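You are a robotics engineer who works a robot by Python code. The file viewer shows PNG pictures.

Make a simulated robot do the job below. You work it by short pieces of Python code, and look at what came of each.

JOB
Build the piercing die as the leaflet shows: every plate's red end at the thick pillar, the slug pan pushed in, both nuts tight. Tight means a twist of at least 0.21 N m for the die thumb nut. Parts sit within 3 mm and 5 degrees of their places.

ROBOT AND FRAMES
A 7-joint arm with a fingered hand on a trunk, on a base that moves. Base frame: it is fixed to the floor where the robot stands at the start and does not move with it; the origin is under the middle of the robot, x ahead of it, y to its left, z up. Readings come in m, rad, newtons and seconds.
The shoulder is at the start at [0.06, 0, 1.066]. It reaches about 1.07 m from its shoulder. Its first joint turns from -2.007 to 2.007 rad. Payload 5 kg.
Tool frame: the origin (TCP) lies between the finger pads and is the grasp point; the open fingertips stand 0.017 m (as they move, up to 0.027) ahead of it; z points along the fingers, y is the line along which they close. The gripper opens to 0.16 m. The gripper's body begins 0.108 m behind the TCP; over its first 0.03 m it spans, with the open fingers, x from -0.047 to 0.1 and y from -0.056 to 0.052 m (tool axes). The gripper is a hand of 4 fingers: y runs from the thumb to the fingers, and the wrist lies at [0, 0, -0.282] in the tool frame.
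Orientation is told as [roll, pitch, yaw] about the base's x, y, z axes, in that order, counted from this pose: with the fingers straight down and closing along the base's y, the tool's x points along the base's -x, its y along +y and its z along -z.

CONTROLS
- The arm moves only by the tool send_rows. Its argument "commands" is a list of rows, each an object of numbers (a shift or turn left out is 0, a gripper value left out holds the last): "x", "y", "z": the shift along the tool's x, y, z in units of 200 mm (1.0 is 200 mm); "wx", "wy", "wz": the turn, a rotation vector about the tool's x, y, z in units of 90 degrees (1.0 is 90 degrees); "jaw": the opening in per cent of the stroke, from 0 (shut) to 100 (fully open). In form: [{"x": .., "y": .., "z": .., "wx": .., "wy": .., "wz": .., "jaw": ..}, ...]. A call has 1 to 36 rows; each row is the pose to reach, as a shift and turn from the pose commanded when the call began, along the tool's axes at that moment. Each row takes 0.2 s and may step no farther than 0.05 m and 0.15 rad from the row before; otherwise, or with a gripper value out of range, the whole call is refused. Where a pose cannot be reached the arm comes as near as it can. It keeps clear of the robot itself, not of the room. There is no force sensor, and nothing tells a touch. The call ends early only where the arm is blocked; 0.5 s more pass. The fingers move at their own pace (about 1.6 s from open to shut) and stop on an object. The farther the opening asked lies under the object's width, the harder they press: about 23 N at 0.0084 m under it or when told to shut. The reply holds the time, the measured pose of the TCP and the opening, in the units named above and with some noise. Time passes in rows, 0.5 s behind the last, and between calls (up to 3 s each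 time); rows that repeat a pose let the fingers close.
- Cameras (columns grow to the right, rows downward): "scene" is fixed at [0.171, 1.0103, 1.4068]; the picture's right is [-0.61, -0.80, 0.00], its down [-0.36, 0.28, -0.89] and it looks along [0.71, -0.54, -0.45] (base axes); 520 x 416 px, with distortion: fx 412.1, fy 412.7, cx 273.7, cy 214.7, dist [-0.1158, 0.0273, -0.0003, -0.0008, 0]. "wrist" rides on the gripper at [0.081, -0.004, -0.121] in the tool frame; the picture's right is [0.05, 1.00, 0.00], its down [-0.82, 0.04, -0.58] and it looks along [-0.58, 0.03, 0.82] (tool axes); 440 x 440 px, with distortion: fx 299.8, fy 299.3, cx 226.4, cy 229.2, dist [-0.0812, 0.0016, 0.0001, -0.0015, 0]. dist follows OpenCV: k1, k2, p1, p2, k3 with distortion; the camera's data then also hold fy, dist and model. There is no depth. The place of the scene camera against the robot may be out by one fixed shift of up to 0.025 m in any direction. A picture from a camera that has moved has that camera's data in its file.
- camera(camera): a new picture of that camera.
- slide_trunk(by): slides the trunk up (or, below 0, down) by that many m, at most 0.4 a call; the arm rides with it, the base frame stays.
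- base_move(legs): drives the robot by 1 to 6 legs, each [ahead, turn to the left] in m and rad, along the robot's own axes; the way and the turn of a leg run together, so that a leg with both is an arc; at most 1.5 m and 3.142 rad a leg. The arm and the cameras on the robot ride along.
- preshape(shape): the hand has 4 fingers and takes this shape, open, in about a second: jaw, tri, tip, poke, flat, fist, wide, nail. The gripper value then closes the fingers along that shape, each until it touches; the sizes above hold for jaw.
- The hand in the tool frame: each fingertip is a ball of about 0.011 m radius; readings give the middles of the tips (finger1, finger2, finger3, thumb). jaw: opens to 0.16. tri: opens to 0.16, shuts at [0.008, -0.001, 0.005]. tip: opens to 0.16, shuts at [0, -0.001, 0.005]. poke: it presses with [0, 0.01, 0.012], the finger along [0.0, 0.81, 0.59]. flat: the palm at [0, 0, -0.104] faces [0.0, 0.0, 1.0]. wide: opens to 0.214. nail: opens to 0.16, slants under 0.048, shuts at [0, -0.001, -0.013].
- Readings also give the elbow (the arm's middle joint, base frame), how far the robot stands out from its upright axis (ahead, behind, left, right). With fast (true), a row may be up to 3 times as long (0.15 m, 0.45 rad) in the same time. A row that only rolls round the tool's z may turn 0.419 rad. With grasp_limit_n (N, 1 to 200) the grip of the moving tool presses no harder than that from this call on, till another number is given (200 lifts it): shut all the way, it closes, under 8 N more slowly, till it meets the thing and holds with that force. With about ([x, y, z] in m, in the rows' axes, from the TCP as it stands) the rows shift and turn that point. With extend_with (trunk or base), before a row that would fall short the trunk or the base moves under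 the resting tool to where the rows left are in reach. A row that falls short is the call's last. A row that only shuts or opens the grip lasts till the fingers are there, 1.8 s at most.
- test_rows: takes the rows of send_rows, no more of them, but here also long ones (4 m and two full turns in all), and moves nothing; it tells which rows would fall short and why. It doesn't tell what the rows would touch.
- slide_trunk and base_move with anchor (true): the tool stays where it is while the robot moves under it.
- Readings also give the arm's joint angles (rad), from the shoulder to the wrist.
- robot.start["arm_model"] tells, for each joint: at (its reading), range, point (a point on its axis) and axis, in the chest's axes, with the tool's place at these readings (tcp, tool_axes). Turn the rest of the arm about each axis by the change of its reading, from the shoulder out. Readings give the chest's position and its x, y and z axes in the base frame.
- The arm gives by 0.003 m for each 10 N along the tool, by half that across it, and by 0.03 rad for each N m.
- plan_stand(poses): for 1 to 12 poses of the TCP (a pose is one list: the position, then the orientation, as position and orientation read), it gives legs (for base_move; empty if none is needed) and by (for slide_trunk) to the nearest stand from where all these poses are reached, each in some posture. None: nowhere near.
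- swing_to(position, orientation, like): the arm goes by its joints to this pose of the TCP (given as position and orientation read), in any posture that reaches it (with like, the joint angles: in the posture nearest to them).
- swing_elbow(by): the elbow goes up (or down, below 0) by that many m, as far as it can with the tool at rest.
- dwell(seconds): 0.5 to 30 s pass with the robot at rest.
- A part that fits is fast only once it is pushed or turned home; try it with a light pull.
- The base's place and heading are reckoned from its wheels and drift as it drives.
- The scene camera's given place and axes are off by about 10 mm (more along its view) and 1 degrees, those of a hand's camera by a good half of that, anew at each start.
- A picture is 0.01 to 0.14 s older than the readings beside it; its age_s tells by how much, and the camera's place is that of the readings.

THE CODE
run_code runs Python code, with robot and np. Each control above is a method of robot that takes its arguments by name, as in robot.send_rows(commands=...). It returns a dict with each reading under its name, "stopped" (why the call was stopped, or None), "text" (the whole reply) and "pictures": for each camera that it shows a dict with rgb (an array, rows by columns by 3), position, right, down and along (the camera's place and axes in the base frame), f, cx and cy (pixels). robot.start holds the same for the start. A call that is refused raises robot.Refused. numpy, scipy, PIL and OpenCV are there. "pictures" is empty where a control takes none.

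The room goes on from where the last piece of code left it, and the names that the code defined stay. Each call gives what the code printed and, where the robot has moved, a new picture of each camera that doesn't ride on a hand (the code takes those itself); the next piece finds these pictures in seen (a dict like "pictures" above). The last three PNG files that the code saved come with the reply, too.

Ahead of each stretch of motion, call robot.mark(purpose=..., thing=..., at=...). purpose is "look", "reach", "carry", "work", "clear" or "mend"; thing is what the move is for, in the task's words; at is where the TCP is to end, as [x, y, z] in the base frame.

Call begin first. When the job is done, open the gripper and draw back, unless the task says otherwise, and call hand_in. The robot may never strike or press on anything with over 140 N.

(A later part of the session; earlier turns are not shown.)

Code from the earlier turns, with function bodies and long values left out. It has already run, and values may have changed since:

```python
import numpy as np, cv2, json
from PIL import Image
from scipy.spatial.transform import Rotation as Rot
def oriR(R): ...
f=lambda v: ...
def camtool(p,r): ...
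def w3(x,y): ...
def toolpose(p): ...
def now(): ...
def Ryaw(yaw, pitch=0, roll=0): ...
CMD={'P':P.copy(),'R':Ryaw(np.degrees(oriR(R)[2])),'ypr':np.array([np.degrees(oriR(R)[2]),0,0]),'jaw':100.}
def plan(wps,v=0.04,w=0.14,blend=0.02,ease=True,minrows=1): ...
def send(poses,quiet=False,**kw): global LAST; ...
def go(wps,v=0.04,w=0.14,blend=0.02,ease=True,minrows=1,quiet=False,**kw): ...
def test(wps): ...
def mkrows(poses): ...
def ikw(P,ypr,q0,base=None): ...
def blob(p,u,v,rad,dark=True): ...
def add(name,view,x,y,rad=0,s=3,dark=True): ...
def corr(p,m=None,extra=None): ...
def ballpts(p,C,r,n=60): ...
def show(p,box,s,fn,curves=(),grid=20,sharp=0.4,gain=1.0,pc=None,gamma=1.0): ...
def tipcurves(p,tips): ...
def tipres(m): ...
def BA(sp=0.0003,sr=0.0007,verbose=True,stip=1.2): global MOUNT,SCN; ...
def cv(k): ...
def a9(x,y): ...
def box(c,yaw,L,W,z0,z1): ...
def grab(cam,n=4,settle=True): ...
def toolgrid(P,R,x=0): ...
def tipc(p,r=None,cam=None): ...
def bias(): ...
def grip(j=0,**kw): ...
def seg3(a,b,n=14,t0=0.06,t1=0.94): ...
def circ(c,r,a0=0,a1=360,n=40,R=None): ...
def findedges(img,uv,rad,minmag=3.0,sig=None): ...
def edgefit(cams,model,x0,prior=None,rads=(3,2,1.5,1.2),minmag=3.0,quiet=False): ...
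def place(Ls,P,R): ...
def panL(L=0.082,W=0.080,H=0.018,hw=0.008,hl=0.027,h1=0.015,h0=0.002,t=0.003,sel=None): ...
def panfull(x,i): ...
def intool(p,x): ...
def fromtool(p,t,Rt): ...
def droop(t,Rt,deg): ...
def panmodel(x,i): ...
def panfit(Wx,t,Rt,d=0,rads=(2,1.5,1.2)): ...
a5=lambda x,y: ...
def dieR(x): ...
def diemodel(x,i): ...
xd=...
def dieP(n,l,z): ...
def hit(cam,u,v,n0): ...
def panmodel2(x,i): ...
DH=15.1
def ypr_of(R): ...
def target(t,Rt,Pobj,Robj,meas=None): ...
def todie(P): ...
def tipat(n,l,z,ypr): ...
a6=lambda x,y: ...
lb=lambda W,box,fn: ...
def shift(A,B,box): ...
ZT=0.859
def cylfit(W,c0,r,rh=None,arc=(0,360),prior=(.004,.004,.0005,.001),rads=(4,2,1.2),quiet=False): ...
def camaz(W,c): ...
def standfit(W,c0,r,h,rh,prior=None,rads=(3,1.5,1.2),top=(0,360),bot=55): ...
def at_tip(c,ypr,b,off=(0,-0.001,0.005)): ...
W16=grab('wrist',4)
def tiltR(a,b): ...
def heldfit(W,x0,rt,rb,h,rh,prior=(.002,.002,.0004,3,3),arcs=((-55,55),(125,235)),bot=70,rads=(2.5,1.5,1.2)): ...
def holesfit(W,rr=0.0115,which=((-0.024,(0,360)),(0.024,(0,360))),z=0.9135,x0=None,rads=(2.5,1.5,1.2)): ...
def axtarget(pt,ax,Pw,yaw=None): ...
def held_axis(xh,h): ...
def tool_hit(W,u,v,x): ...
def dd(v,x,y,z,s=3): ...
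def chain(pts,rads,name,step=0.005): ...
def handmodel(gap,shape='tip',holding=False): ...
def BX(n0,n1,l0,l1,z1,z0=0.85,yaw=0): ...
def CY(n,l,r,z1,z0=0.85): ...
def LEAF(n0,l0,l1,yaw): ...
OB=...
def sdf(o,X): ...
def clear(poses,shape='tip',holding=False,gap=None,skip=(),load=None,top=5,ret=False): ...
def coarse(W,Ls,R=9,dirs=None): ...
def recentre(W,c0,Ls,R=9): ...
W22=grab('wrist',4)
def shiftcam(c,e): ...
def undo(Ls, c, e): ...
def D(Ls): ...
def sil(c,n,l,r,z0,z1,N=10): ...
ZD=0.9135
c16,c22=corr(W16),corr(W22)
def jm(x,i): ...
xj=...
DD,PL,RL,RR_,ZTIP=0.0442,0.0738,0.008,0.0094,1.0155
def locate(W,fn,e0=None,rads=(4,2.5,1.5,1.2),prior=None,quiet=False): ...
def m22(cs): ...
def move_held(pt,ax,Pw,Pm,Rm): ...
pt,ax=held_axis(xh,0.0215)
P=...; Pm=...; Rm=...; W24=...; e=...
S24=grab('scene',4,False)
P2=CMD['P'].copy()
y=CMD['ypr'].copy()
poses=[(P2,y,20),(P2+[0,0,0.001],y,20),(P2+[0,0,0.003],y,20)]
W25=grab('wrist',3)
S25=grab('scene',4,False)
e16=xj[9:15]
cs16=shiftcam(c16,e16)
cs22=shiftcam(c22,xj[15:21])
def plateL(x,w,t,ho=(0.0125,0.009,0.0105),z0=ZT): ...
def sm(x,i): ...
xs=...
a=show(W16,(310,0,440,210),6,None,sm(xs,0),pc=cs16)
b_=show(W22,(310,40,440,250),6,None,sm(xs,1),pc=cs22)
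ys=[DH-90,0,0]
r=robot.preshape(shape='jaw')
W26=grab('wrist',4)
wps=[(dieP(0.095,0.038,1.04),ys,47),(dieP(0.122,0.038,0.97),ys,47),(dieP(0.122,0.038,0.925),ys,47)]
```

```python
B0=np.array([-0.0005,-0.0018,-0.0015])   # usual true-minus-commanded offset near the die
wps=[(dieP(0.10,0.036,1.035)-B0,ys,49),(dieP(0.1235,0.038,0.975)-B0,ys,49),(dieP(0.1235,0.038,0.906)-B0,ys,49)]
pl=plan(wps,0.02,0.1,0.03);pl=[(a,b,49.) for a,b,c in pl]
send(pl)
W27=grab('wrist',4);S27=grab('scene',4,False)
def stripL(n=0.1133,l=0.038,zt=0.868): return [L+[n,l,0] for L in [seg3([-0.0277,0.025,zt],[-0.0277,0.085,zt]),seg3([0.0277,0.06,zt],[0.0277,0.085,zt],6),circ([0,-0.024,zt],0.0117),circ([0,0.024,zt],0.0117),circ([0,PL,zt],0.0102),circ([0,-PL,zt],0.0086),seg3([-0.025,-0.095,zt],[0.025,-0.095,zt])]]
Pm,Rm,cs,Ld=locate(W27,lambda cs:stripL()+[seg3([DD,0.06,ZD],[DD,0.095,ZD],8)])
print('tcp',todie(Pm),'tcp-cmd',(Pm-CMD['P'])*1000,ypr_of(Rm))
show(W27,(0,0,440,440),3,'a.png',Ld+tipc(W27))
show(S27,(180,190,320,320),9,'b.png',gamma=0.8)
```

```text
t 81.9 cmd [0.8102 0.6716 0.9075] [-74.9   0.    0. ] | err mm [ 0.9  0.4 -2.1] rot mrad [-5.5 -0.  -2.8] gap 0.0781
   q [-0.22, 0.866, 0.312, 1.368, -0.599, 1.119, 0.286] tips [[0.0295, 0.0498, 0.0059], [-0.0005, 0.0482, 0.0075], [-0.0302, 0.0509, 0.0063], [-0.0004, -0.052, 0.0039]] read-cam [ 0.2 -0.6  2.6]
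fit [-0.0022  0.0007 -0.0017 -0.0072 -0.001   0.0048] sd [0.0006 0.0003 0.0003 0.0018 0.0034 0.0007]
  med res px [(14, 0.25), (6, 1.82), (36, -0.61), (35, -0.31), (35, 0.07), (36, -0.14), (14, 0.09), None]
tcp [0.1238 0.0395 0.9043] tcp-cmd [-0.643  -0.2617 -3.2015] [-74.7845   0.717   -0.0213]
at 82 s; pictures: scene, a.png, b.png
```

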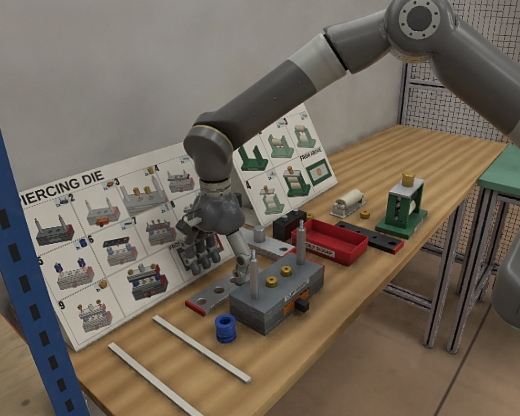

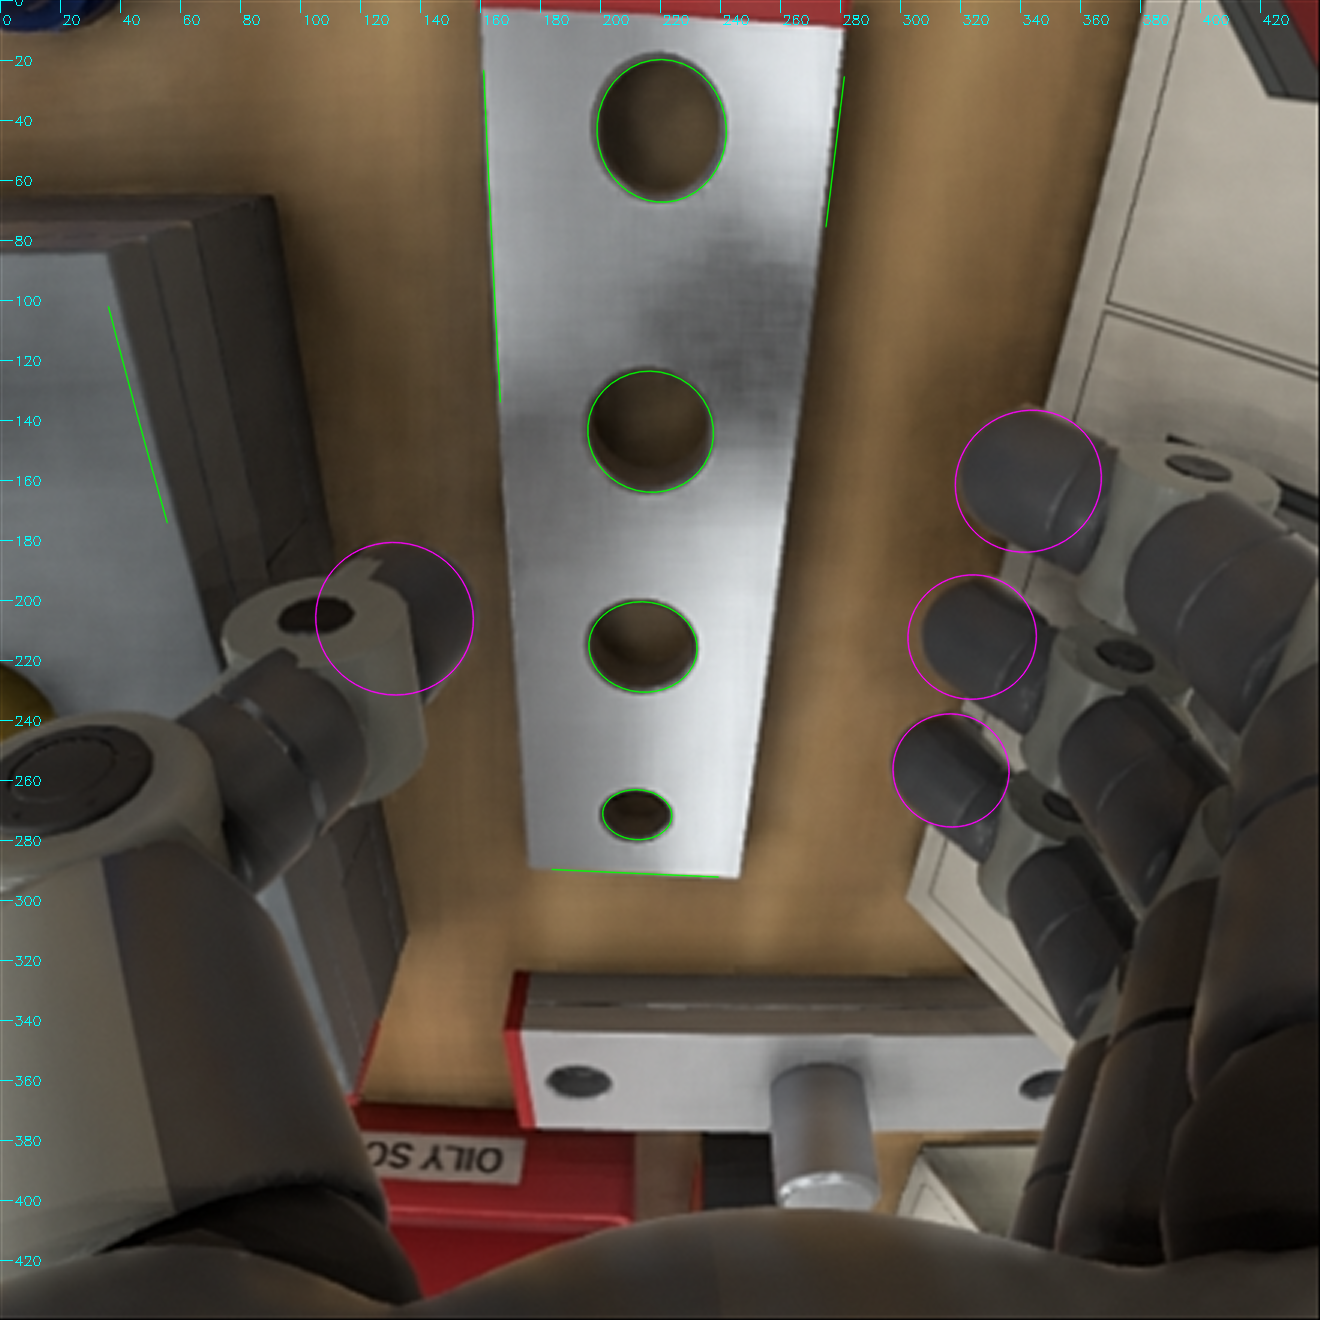

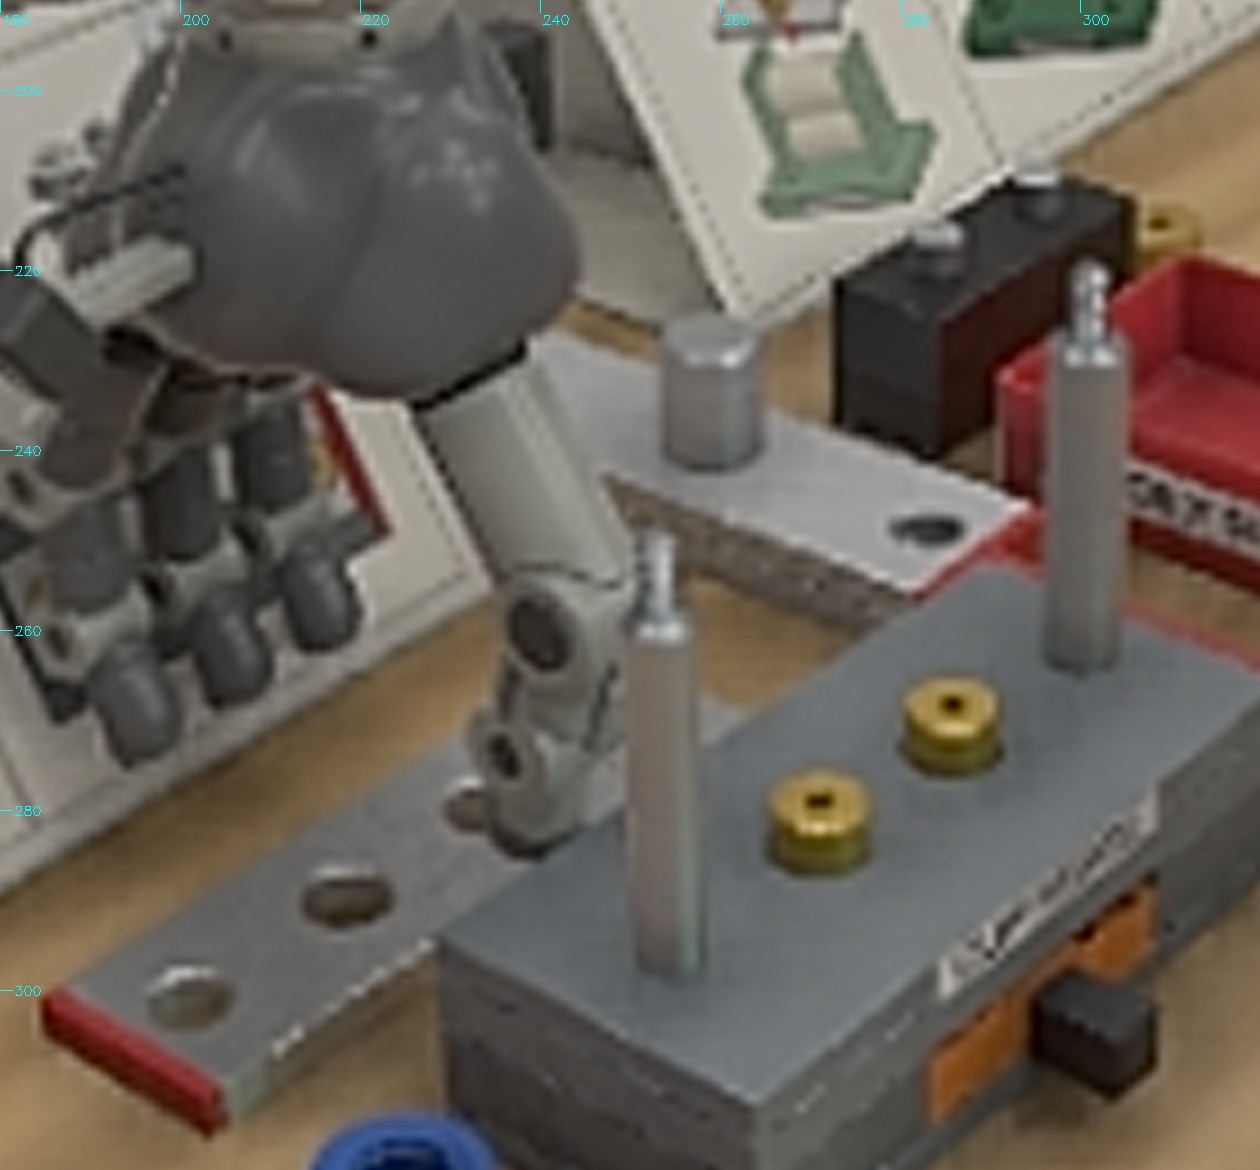

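```python
def stripL(n=0.1133,l=0.038,zt=0.868,w=0.027): return [L+[n,l,0] for L in [seg3([-w,0.025,zt],[-w,0.085,zt]),seg3([w,0.025,zt],[w,0.085,zt]),circ([0,-0.024,zt],0.0119),circ([0,0.024,zt],0.0119),circ([0,PL,zt],0.0104),circ([0,-PL,zt],0.0088),seg3([-0.025,-0.095,zt],[0.025,-0.095,zt])]]
Pm,Rm,cs,Ld=locate(W27,lambda cs:stripL()+[seg3([DD,0.06,ZD],[DD,0.095,ZD],8),seg3([DD,0.05,ZT],[DD,0.095,ZT],8)],rads=(5,3,2,1.5),prior=[0.002]*3+[0.003]*3)
print('tcp',todie(Pm),'tcp-cmd',(Pm-CMD['P'])*1000,ypr_of(Rm))
P=CMD['P']+dieP(0.1235,0.038,0.877)-Pm
go([(P,[CMD['ypr'][0],-0.3,0],49)],v=0.008)
W28=grab('wrist',4)
Pm,Rm,cs,Ld=locate(W28,lambda cs:stripL()[:4]+stripL()[5:]+[seg3([DD,0.05,ZT],[DD,0.095,ZT],8)],rads=(5,3,2,1.5),prior=[0.002]*3+[0.003]*3)
print('tcp',todie(Pm),'tcp-cmd',(Pm-CMD['P'])*1000,ypr_of(Rm))
show(W28,(0,0,440,440),3,'a.png',Ld+tipc(W28),gamma=0.8)
```

```text
fit [-0.0013  0.0018 -0.0045 -0.019   0.0021  0.0039] sd [0.0004 0.0002 0.0002 0.0012 0.0025 0.0005]
  med res px [(14, 0.11), (14, 0.01), (40, -0.34), (37, -0.05), (40, -0.38), (40, -0.13), (14, 0.13), None, (6, -0.21)]
tcp [0.1242 0.0392 0.9025] tcp-cmd [-0.1831 -0.4611 -5.0369] [-74.8306   1.3903  -0.1997]
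t 83.1 cmd [0.8099 0.6703 0.882 ] [-74.9  -0.3   0. ] | err mm [-0.4  0.4 -0.7] rot mrad [ 2.4  0.5 -3.2] gap 0.0781
   q [-0.213, 0.899, 0.311, 1.382, -0.583, 1.056, 0.304] tips [[0.0295, 0.0498, 0.0059], [-0.0005, 0.0482, 0.0075], [-0.0302, 0.0509, 0.0063], [-0.0004, -0.052, 0.0039]] read-cam [ 1.6 -0.2  0.2]
fit [-0.0006  0.0007 -0.0055 -0.017  -0.0006  0.0042] sd [0.0003 0.0002 0.0002 0.0012 0.0023 0.0008]
  med res px [(14, -0.14), (14, 0.16), (39, -0.45), (38, -0.29), (40, -0.14), (14, 0.13), (5, 0.16)]
tcp [0.1233 0.0375 0.8773] tcp-cmd [-0.2118 -1.0176 -4.7522] [-74.8439   0.5306   0.0435]
at 83 s; pictures: scene, a.png
```

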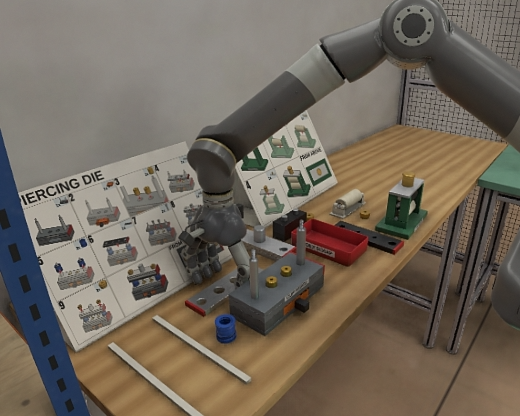

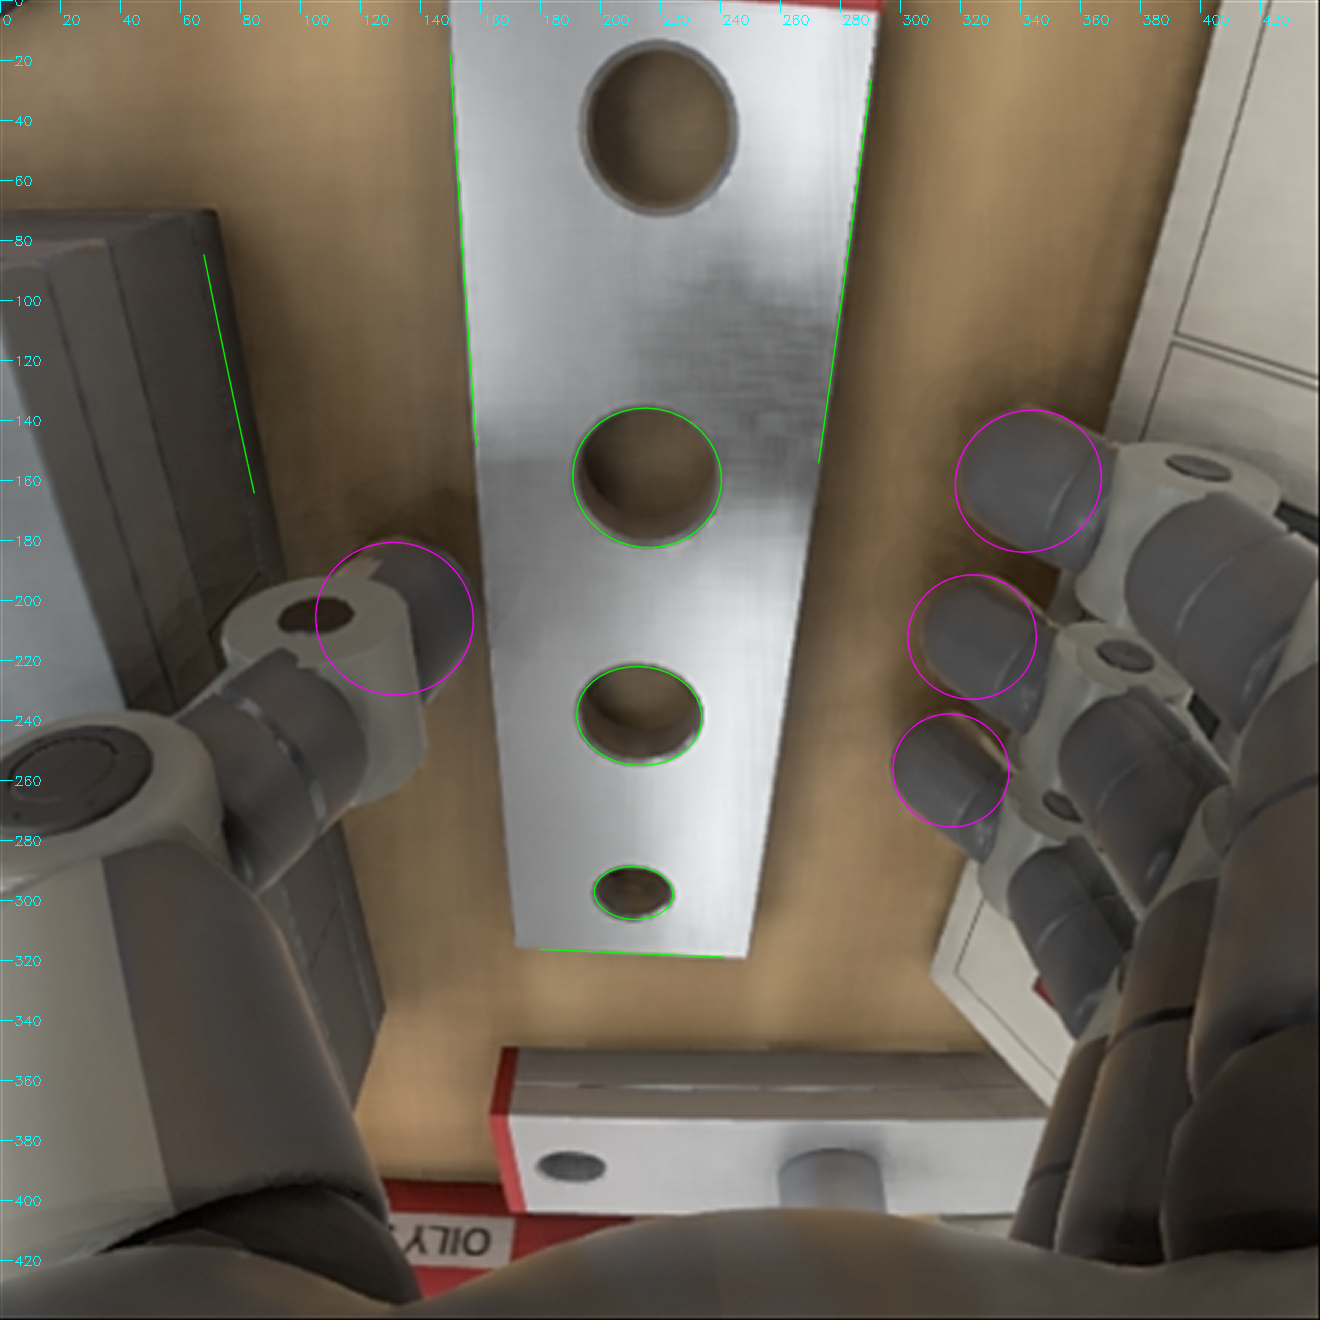

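```python
cams=[c16,c22,corr(W26),corr(W27),corr(W28)]
def joint(x,i):
    n,l,a,w,zt,e1,r1,r2,r3,hp,hb,zb=x[:12];e=x[12+6*i:18+6*i];c=cams[i];cs=shiftcam(c,e);R=Rot.from_euler('z',a,degrees=True).as_matrix()
    H=[circ([0,-hb,zt],r1),circ([0,hb,zt],r1),circ([0,-hp,zt],r2),circ([0,hp,zt],r3)];end=seg3([-w,e1,zt],[w,e1,zt])
    if i==0:
        S=[seg3([-w,-0.09,zt],[-w,0.03,zt],20),end]+H[:3]
        Dm=[seg3([-DD,-0.04,ZD],[-DD,0.0,ZD]),seg3([-DD,0.02,ZD],[-DD,0.055,ZD]),seg3([DD,-0.04,ZD],[DD,0.055,ZD]),circ([0,0.024,ZD],0.0116),circ([0,-0.024,ZD],0.0116,-10,190,24)]+sil(cs,0,-PL,RR_,0.93,0.99)+[circ([0,-PL,ZTIP],0.0037,210,330,10)]
    elif i==1:
        S=[seg3([-w,-0.05,zt],[-w,0.08,zt],20),H[0],H[1],H[2]];Dm=m22(cs)
    elif i==2:
        S=[seg3([-w,-0.09,zt],[-w,0.085,zt],20),seg3([w,-0.09,zt],[w,0.085,zt],20),end]+H
        Dm=[seg3([-DD,0.02,ZD],[-DD,0.095,ZD]),seg3([-DD,-0.09,ZD],[-DD,-0.02,ZD]),seg3([DD,-0.09,ZD],[DD,0.095,ZD],20),seg3([-DD,0.0988,ZD],[DD,0.0988,ZD]),circ([0,0.024,ZD+0.012],0.0032,n=14),circ([0,-0.024,ZD+0.012],0.0032,n=14)]+sil(cs,0,-PL,RR_,0.95,0.99)+sil(cs,0,PL,RL,0.93,0.985)
    else:
        S=[seg3([-w,-0.09,zt],[-w,0.085,zt],20),seg3([w,-0.09,zt],[w,0.085,zt],20),end]+H
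        Dm=[seg3([DD,0.055,zb],[DD,0.097,zb],10),seg3([DD,0.055,ZD],[DD,0.097 if i==3 else 0.075,ZD],10),seg3([DD-0.015,0.0988,zb],[DD,0.0988,zb],8)]
    return undo(D(place(S,np.array([n,l,0]),R)+Dm),c,e)
x0=np.r_[0.1133,0.038,0,0.027,0.868,-0.095,0.0118,0.0087,0.0102,PL,0.024,ZT,e16,xj[15:21],np.zeros(6),[-0.001,0.0007,-0.0015,-0.005,0,0.004],[-0.001,0.0,-0.002,-0.003,0,0.003]]
xq=edgefit(cams,joint,x0,prior=np.r_[.003,.003,1,.002,.003,.003,.001,.001,.001,.001,.001,.002,([0.0015]*3+[0.003]*3)*5],rads=(6,4,2.5,1.5,1.2),quiet=True)
print(xq[:12]);print(xq[12:].reshape(5,6)*1000)
for i,Wx in((3,W27),(4,W28)):
    e=xq[12+6*i:18+6*i];c=cams[i];P,R=toolpose(Wx);Re=Rot.from_rotvec(dieR(xd)@e[3:]).as_matrix();print(todie(shiftcam(c,e)['position']+Re@(P-c['position'])))
a=show(W26,(120,0,380,330),3,None,joint(xq,2),gamma=0.8);b_=show(W28,(0,0,310,330),3,None,joint(xq,4),gamma=0.7)
Image.fromarray(np.hstack([a,b_])).save('a.png')
```

```text
[ 0.112   0.0384  0.048   0.0274  0.8703 -0.0938  0.0121  0.0089  0.0107  0.0734  0.0238  0.8579]
[[-0.6655 -0.4083 -1.4293 -0.2575  0.7711  3.3374]
 [ 0.1355  0.6224 -1.272  -4.9394 -1.2643  1.7752]
 [-0.7023 -0.0286 -1.3336 -3.4602 -3.4302  4.5378]
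 [-2.8902 -0.4422 -0.5444 -3.104   0.1988  4.4125]
 [-1.858  -0.7636 -1.6851 -3.1895 -0.7923  4.9206]]
[0.1229 0.0389 0.9051]
[0.1221 0.0378 0.88  ]
at 83 s; pictures: a.png
```

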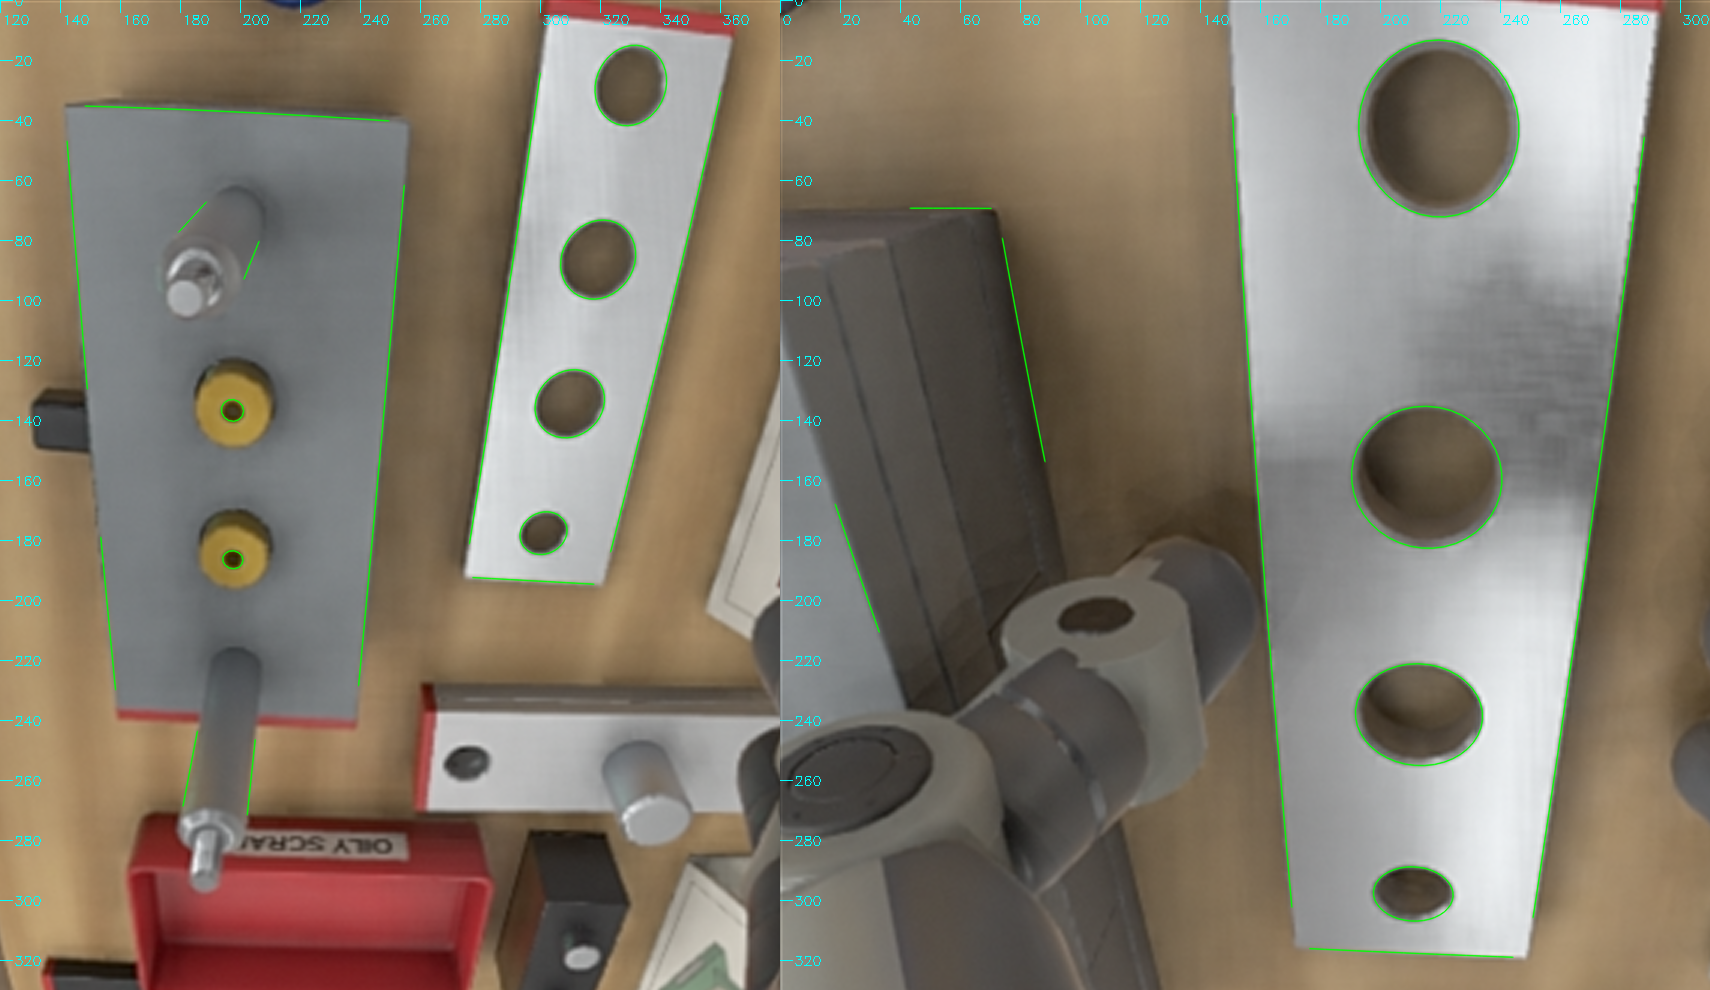

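```python
ZT=0.8585
SP=dict(w=0.0274,e=0.0938,r1=0.0121,r2=0.0089,r3=0.0107,hp=0.0735,hb=0.0239)
Pg=CMD['P']+[0,0,-0.003];y=CMD['ypr'].copy()
send([(Pg,y,49),(Pg,y,40),(Pg+[0,0,0.0],y,0),(Pg,y,0),(Pg,y,0),(Pg,y,0)])
W29=grab('wrist',4)
def plate_edges(sp,holes=(0,1,2,3),sides=((-0.09,-0.03),(0.045,0.085)),red=+1):
    # plate frame: x along the plate, red end at +x*red; top face at z=0
    w=sp['w'];Ls=[]
    for a,b in sides: Ls+=[seg3([a,-w,0],[b,-w,0],10),seg3([a,w,0],[b,w,0],10)]
    H=[circ([-red*sp['hp'],0,0],sp['r2']),circ([-sp['hb'],0,0],sp['r1']),circ([sp['hb'],0,0],sp['r1']),circ([red*sp['hp'],0,0],sp['r3'])]
    return Ls+[H[i] for i in holes]
def poseR(x): return Rot.from_euler('xyz',x[3:6],degrees=True).as_matrix()
def infit(W,Ls,x0,prior=(.003,.003,.002,2,2,2),rads=(5,3,1.5,1.2),quiet=False):
    P,R=toolpose(W);m=lambda x,i:place(place(Ls,x[:3],poseR(x)),P,R)
    x=edgefit([corr(W)],m,x0,prior=prior,rads=rads,quiet=quiet);return x,m(x,0)
Ls=plate_edges(SP)+[seg3([-SP['e'],-0.025,0],[-SP['e'],0.025,0])]
c0=None
for dy in(-0.009,-0.006,-0.003,0):
    P,R=toolpose(W29);d=coarse(W29,place(place(Ls,[0.0005,dy,0.007],np.eye(3)),P,R),10);print(dy,d)
show(W29,(0,0,440,440),3,'a.png',tipc(W29),gamma=0.8)
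```

```text
t 85.0 cmd [0.8099 0.6703 0.879 ] [-74.9  -0.3   0. ] | err mm [-1.3 -1.5 -0.5] rot mrad [ 2.7  4.5 -2.7] gap 0.052
   q [-0.209, 0.901, 0.312, 1.384, -0.583, 1.056, 0.3] tips [[0.0294, 0.0361, 0.0061], [-0.0002, 0.0362, 0.0054], [-0.03, 0.036, 0.0062], [-0.0001, -0.0368, 0.0031]] read-cam [ 0.9 -0.4  0.9]
-0.009 [10. -1.]
-0.006 [10. -2.]
-0.003 [ 6.5 -2.5]
0 [ 0.5 -3. ]
at 85 s; pictures: scene, a.png
```

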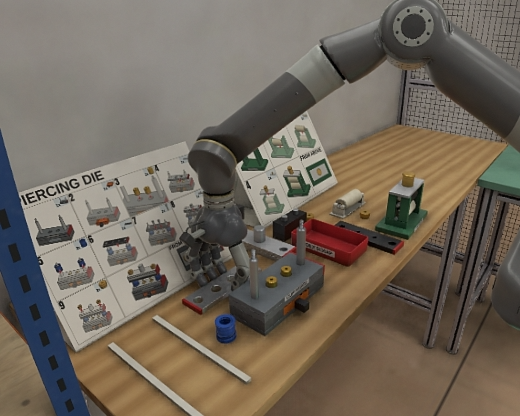

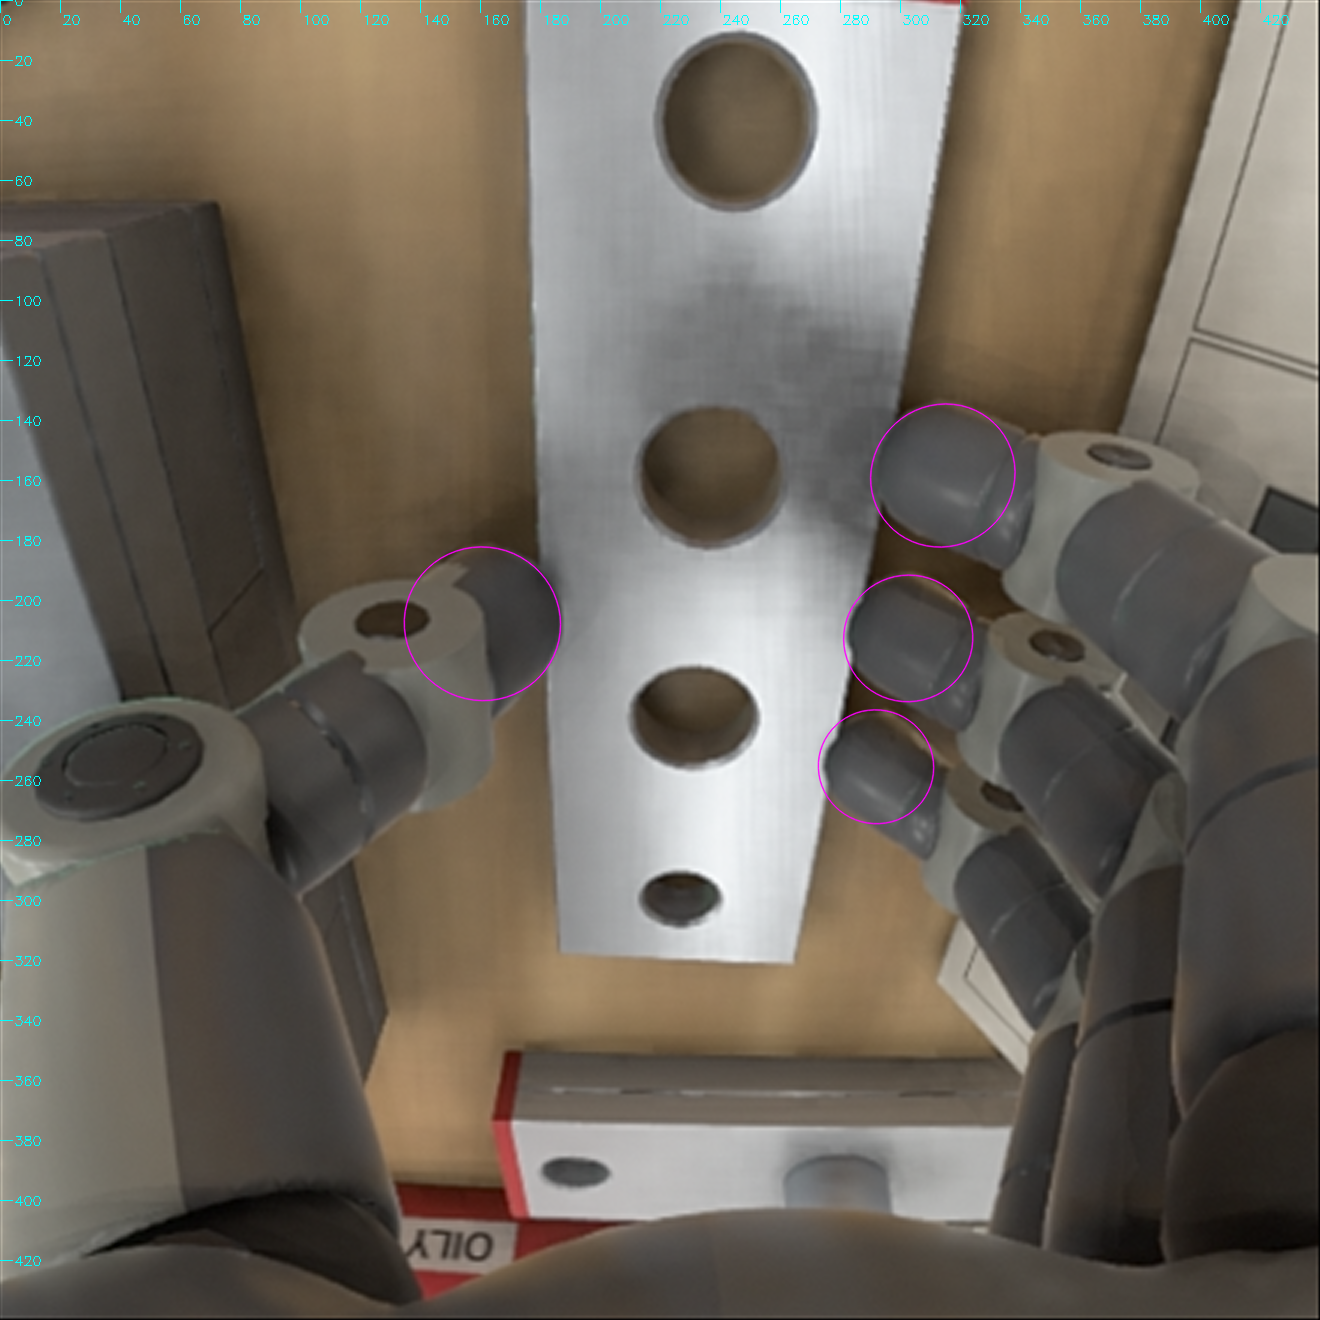

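```python
LS=plate_edges(SP)+[seg3([-SP['e'],-0.025,0],[-SP['e'],0.025,0])]
xa,La=infit(W29,LS,[0.002,0.0002,0.008,0,0,0])
robot.mark(purpose='carry',thing='stripper plate',at=list(dieP(0,0,0.933)))
go([(CMD['P']+[0,0,0.03],None,0)],v=0.01)
W30=grab('wrist',4);S30=grab('scene',3,False)
xb_,Lb=infit(W30,LS,xa)
show(W30,(60,0,400,340),3.5,'a.png',Lb,gamma=0.9)
show(S30,(170,220,300,330),9,'b.png',gamma=0.8)
```

```text
fit [ 0.002   0.0003  0.0078 -0.1608 -0.4514 -0.1361] sd [0.     0.     0.0001 0.2452 0.0557 0.0201]
  med res px [(10, -0.27), (10, 0.1), (10, -0.49), (10, 0.31), (35, 0.13), (40, 0.15), (35, 0.28), (40, 0.04), (14, 0.05)]
t 86.5 cmd [0.8099 0.6703 0.909 ] [-74.9  -0.3   0. ] | err mm [-1.9  0.9 -1.4] rot mrad [ 3.2 -0.5 -1.7] gap 0.0108
   q [-0.211, 0.855, 0.314, 1.384, -0.581, 1.105, 0.279] tips [[0.03, 0.0167, 0.007], [0.0004, 0.0171, 0.0077], [-0.0293, 0.0165, 0.0064], [0.0007, -0.0176, 0.004]] read-cam [ 2.  -2.2  0.9]
fit [ 0.003  -0.0002  0.007   2.3129 -2.6783  0.5894] sd [0.0001 0.     0.0002 0.2864 0.1108 0.0463]
  med res px [(8, 0.21), (8, -0.25), None, (8, 0.01), (4, -0.04), (16, 0.08), (7, 0.15), (22, -0.17), (14, 0.04)]
at 87 s; pictures: scene, a.png, b.png
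```

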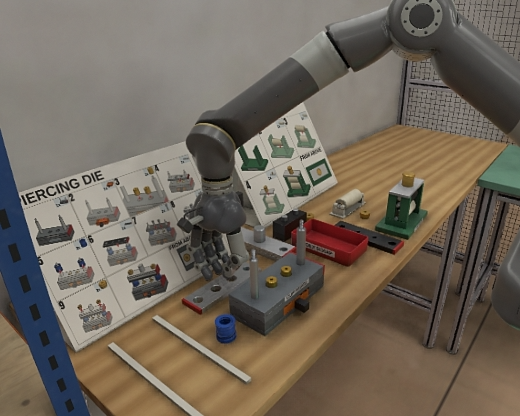

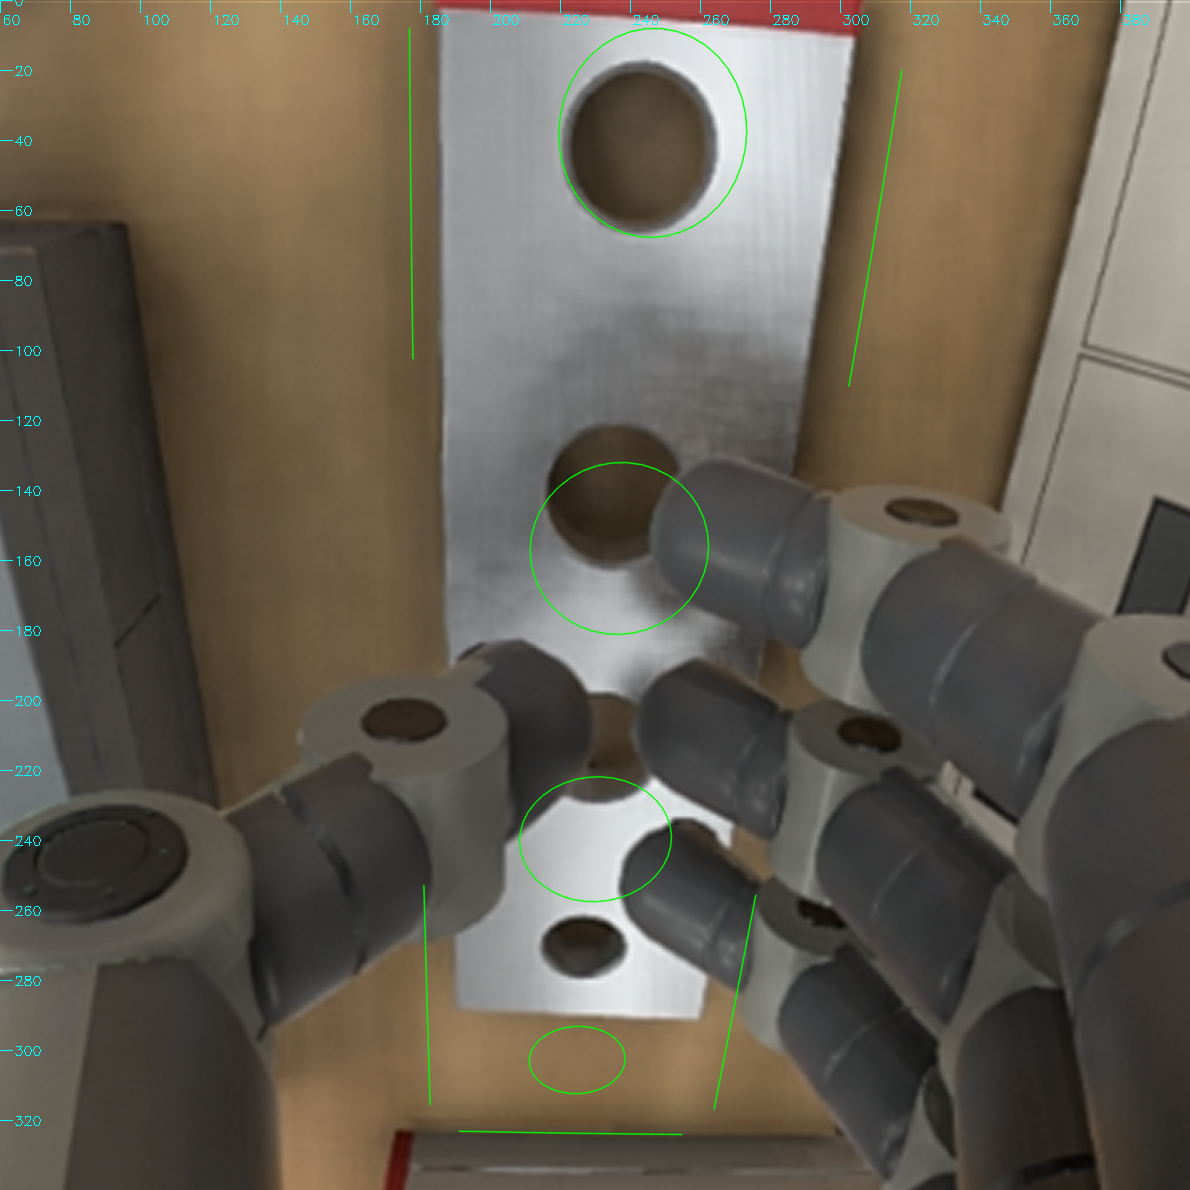

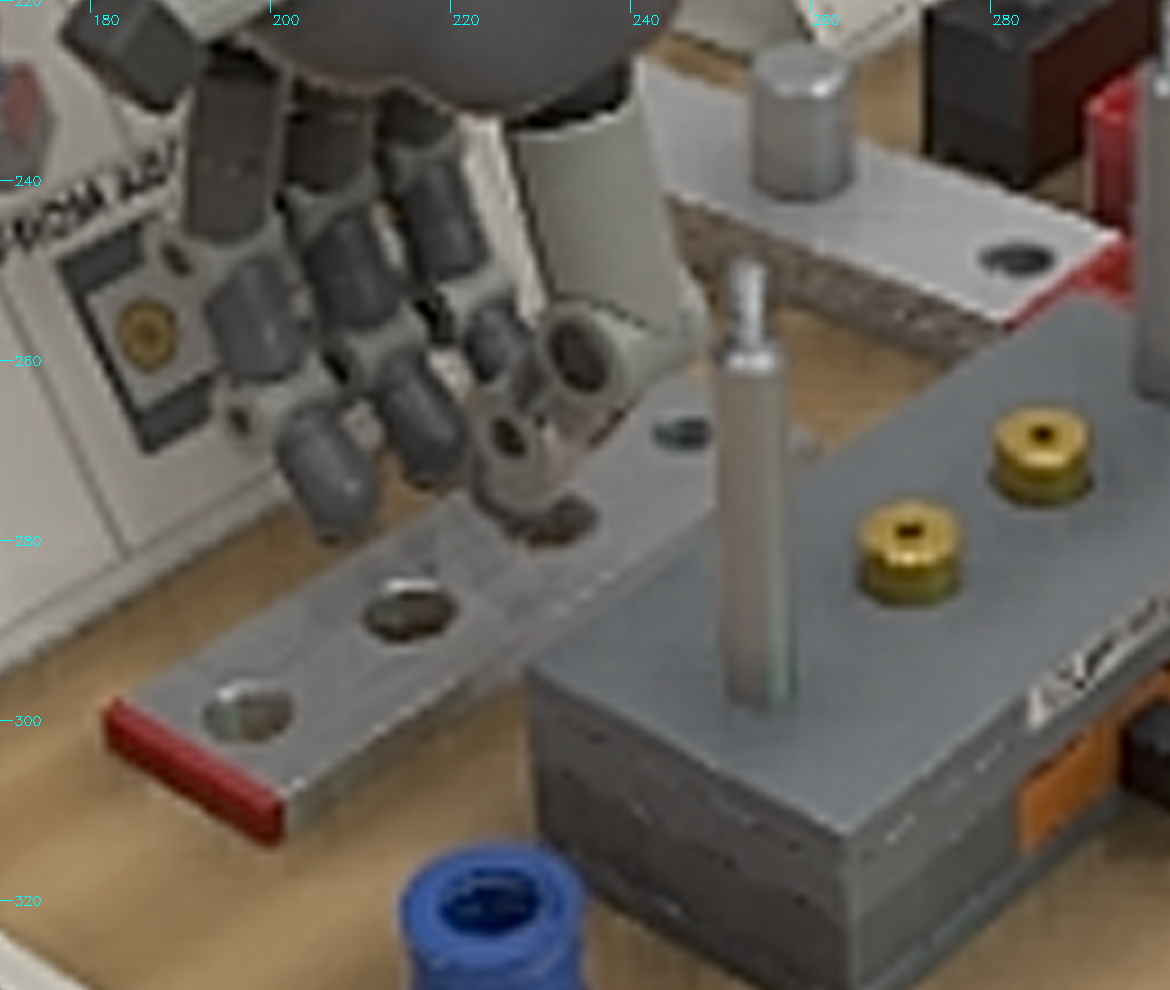

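```python
robot.mark(purpose='mend',thing='stripper plate',at=list(dieP(0.1225,0.038,0.876)))
xb_,Lb=infit(W30,[LS[0],LS[1],LS[2],LS[3],LS[4],LS[7],LS[8]],[0.001,0.0,0.038,0,0,0],rads=(6,3,1.5,1.2))
P,R=toolpose(W30);print('plate now',todie(P+R@xb_[:3]))
Ptar=CMD['P']+R@[xb_[0]-0.0005,xb_[1]+0.001,0]
y=np.array([CMD['ypr'][0],0.0,1.2])
print('cmd z now',CMD['P'][2])
z0=CMD['P'][2]
rows=[(np.r_[Ptar[:2],z0],y,42),(np.r_[Ptar[:2],z0-0.001],y,42),(np.r_[Ptar[:2],z0-0.003],y,42),(np.r_[Ptar[:2],z0-0.006],y,42),(np.r_[Ptar[:2],z0-0.011],y,42),(np.r_[Ptar[:2],z0-0.017],y,42),(np.r_[Ptar[:2],z0-0.023],y,42),(np.r_[Ptar[:2],z0-0.028],y,42),(np.r_[Ptar[:2],z0-0.032],y,42),(np.r_[Ptar[:2],z0-0.0345],y,42)]
send(rows)
W31=grab('wrist',6);S31=grab('scene',6,False)
xa,La=infit(W31,LS,[0.0005,-0.001,0.006,-1.2,0,0],rads=(7,4,2,1.2))
show(W31,(60,0,400,340),3.5,'a.png',La+tipc(W31),gamma=0.8)
show(S31,(190,255,255,305),18,'b.png',gamma=0.7,grid=10)
```

```text
fit [ 0.0003  0.0002  0.038   0.0878 -0.6371  0.087 ] sd [0.     0.     0.0001 0.3201 0.0766 0.0251]
  med res px [(5, -0.29), (9, 0.44), (10, -0.1), (10, -0.02), (40, 0.08), (40, 0.03), (14, 0.08)]
plate now [0.1225 0.0404 0.8695]
cmd z now 0.9090368703939781
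t 89.0 cmd [0.8111 0.6704 0.8745] [-74.9   0.    1.2] | err mm [-0.3 -0.2  2.9] rot mrad [-0.6  5.1 -2.6] gap 0.0655
   q [-0.225, 0.897, 0.297, 1.391, -0.583, 1.033, 0.319] tips [[0.0297, 0.0434, 0.0072], [0.0, 0.0428, 0.0071], [-0.0308, 0.0437, 0.0065], [-0.0007, -0.0469, 0.0044]] read-cam [ 0.2 -0.7  1.4]
fit [ 0.001  -0.001   0.0072  1.0786 -0.0194  0.051 ] sd [0.     0.     0.0001 0.2303 0.0563 0.0192]
  med res px [(10, -0.13), (10, 0.12), (10, -0.49), (10, 0.25), (37, 0.16), (39, 0.13), (35, 0.31), (40, 0.05), (14, -0.02)]
at 89 s; pictures: scene, a.png, b.png
```

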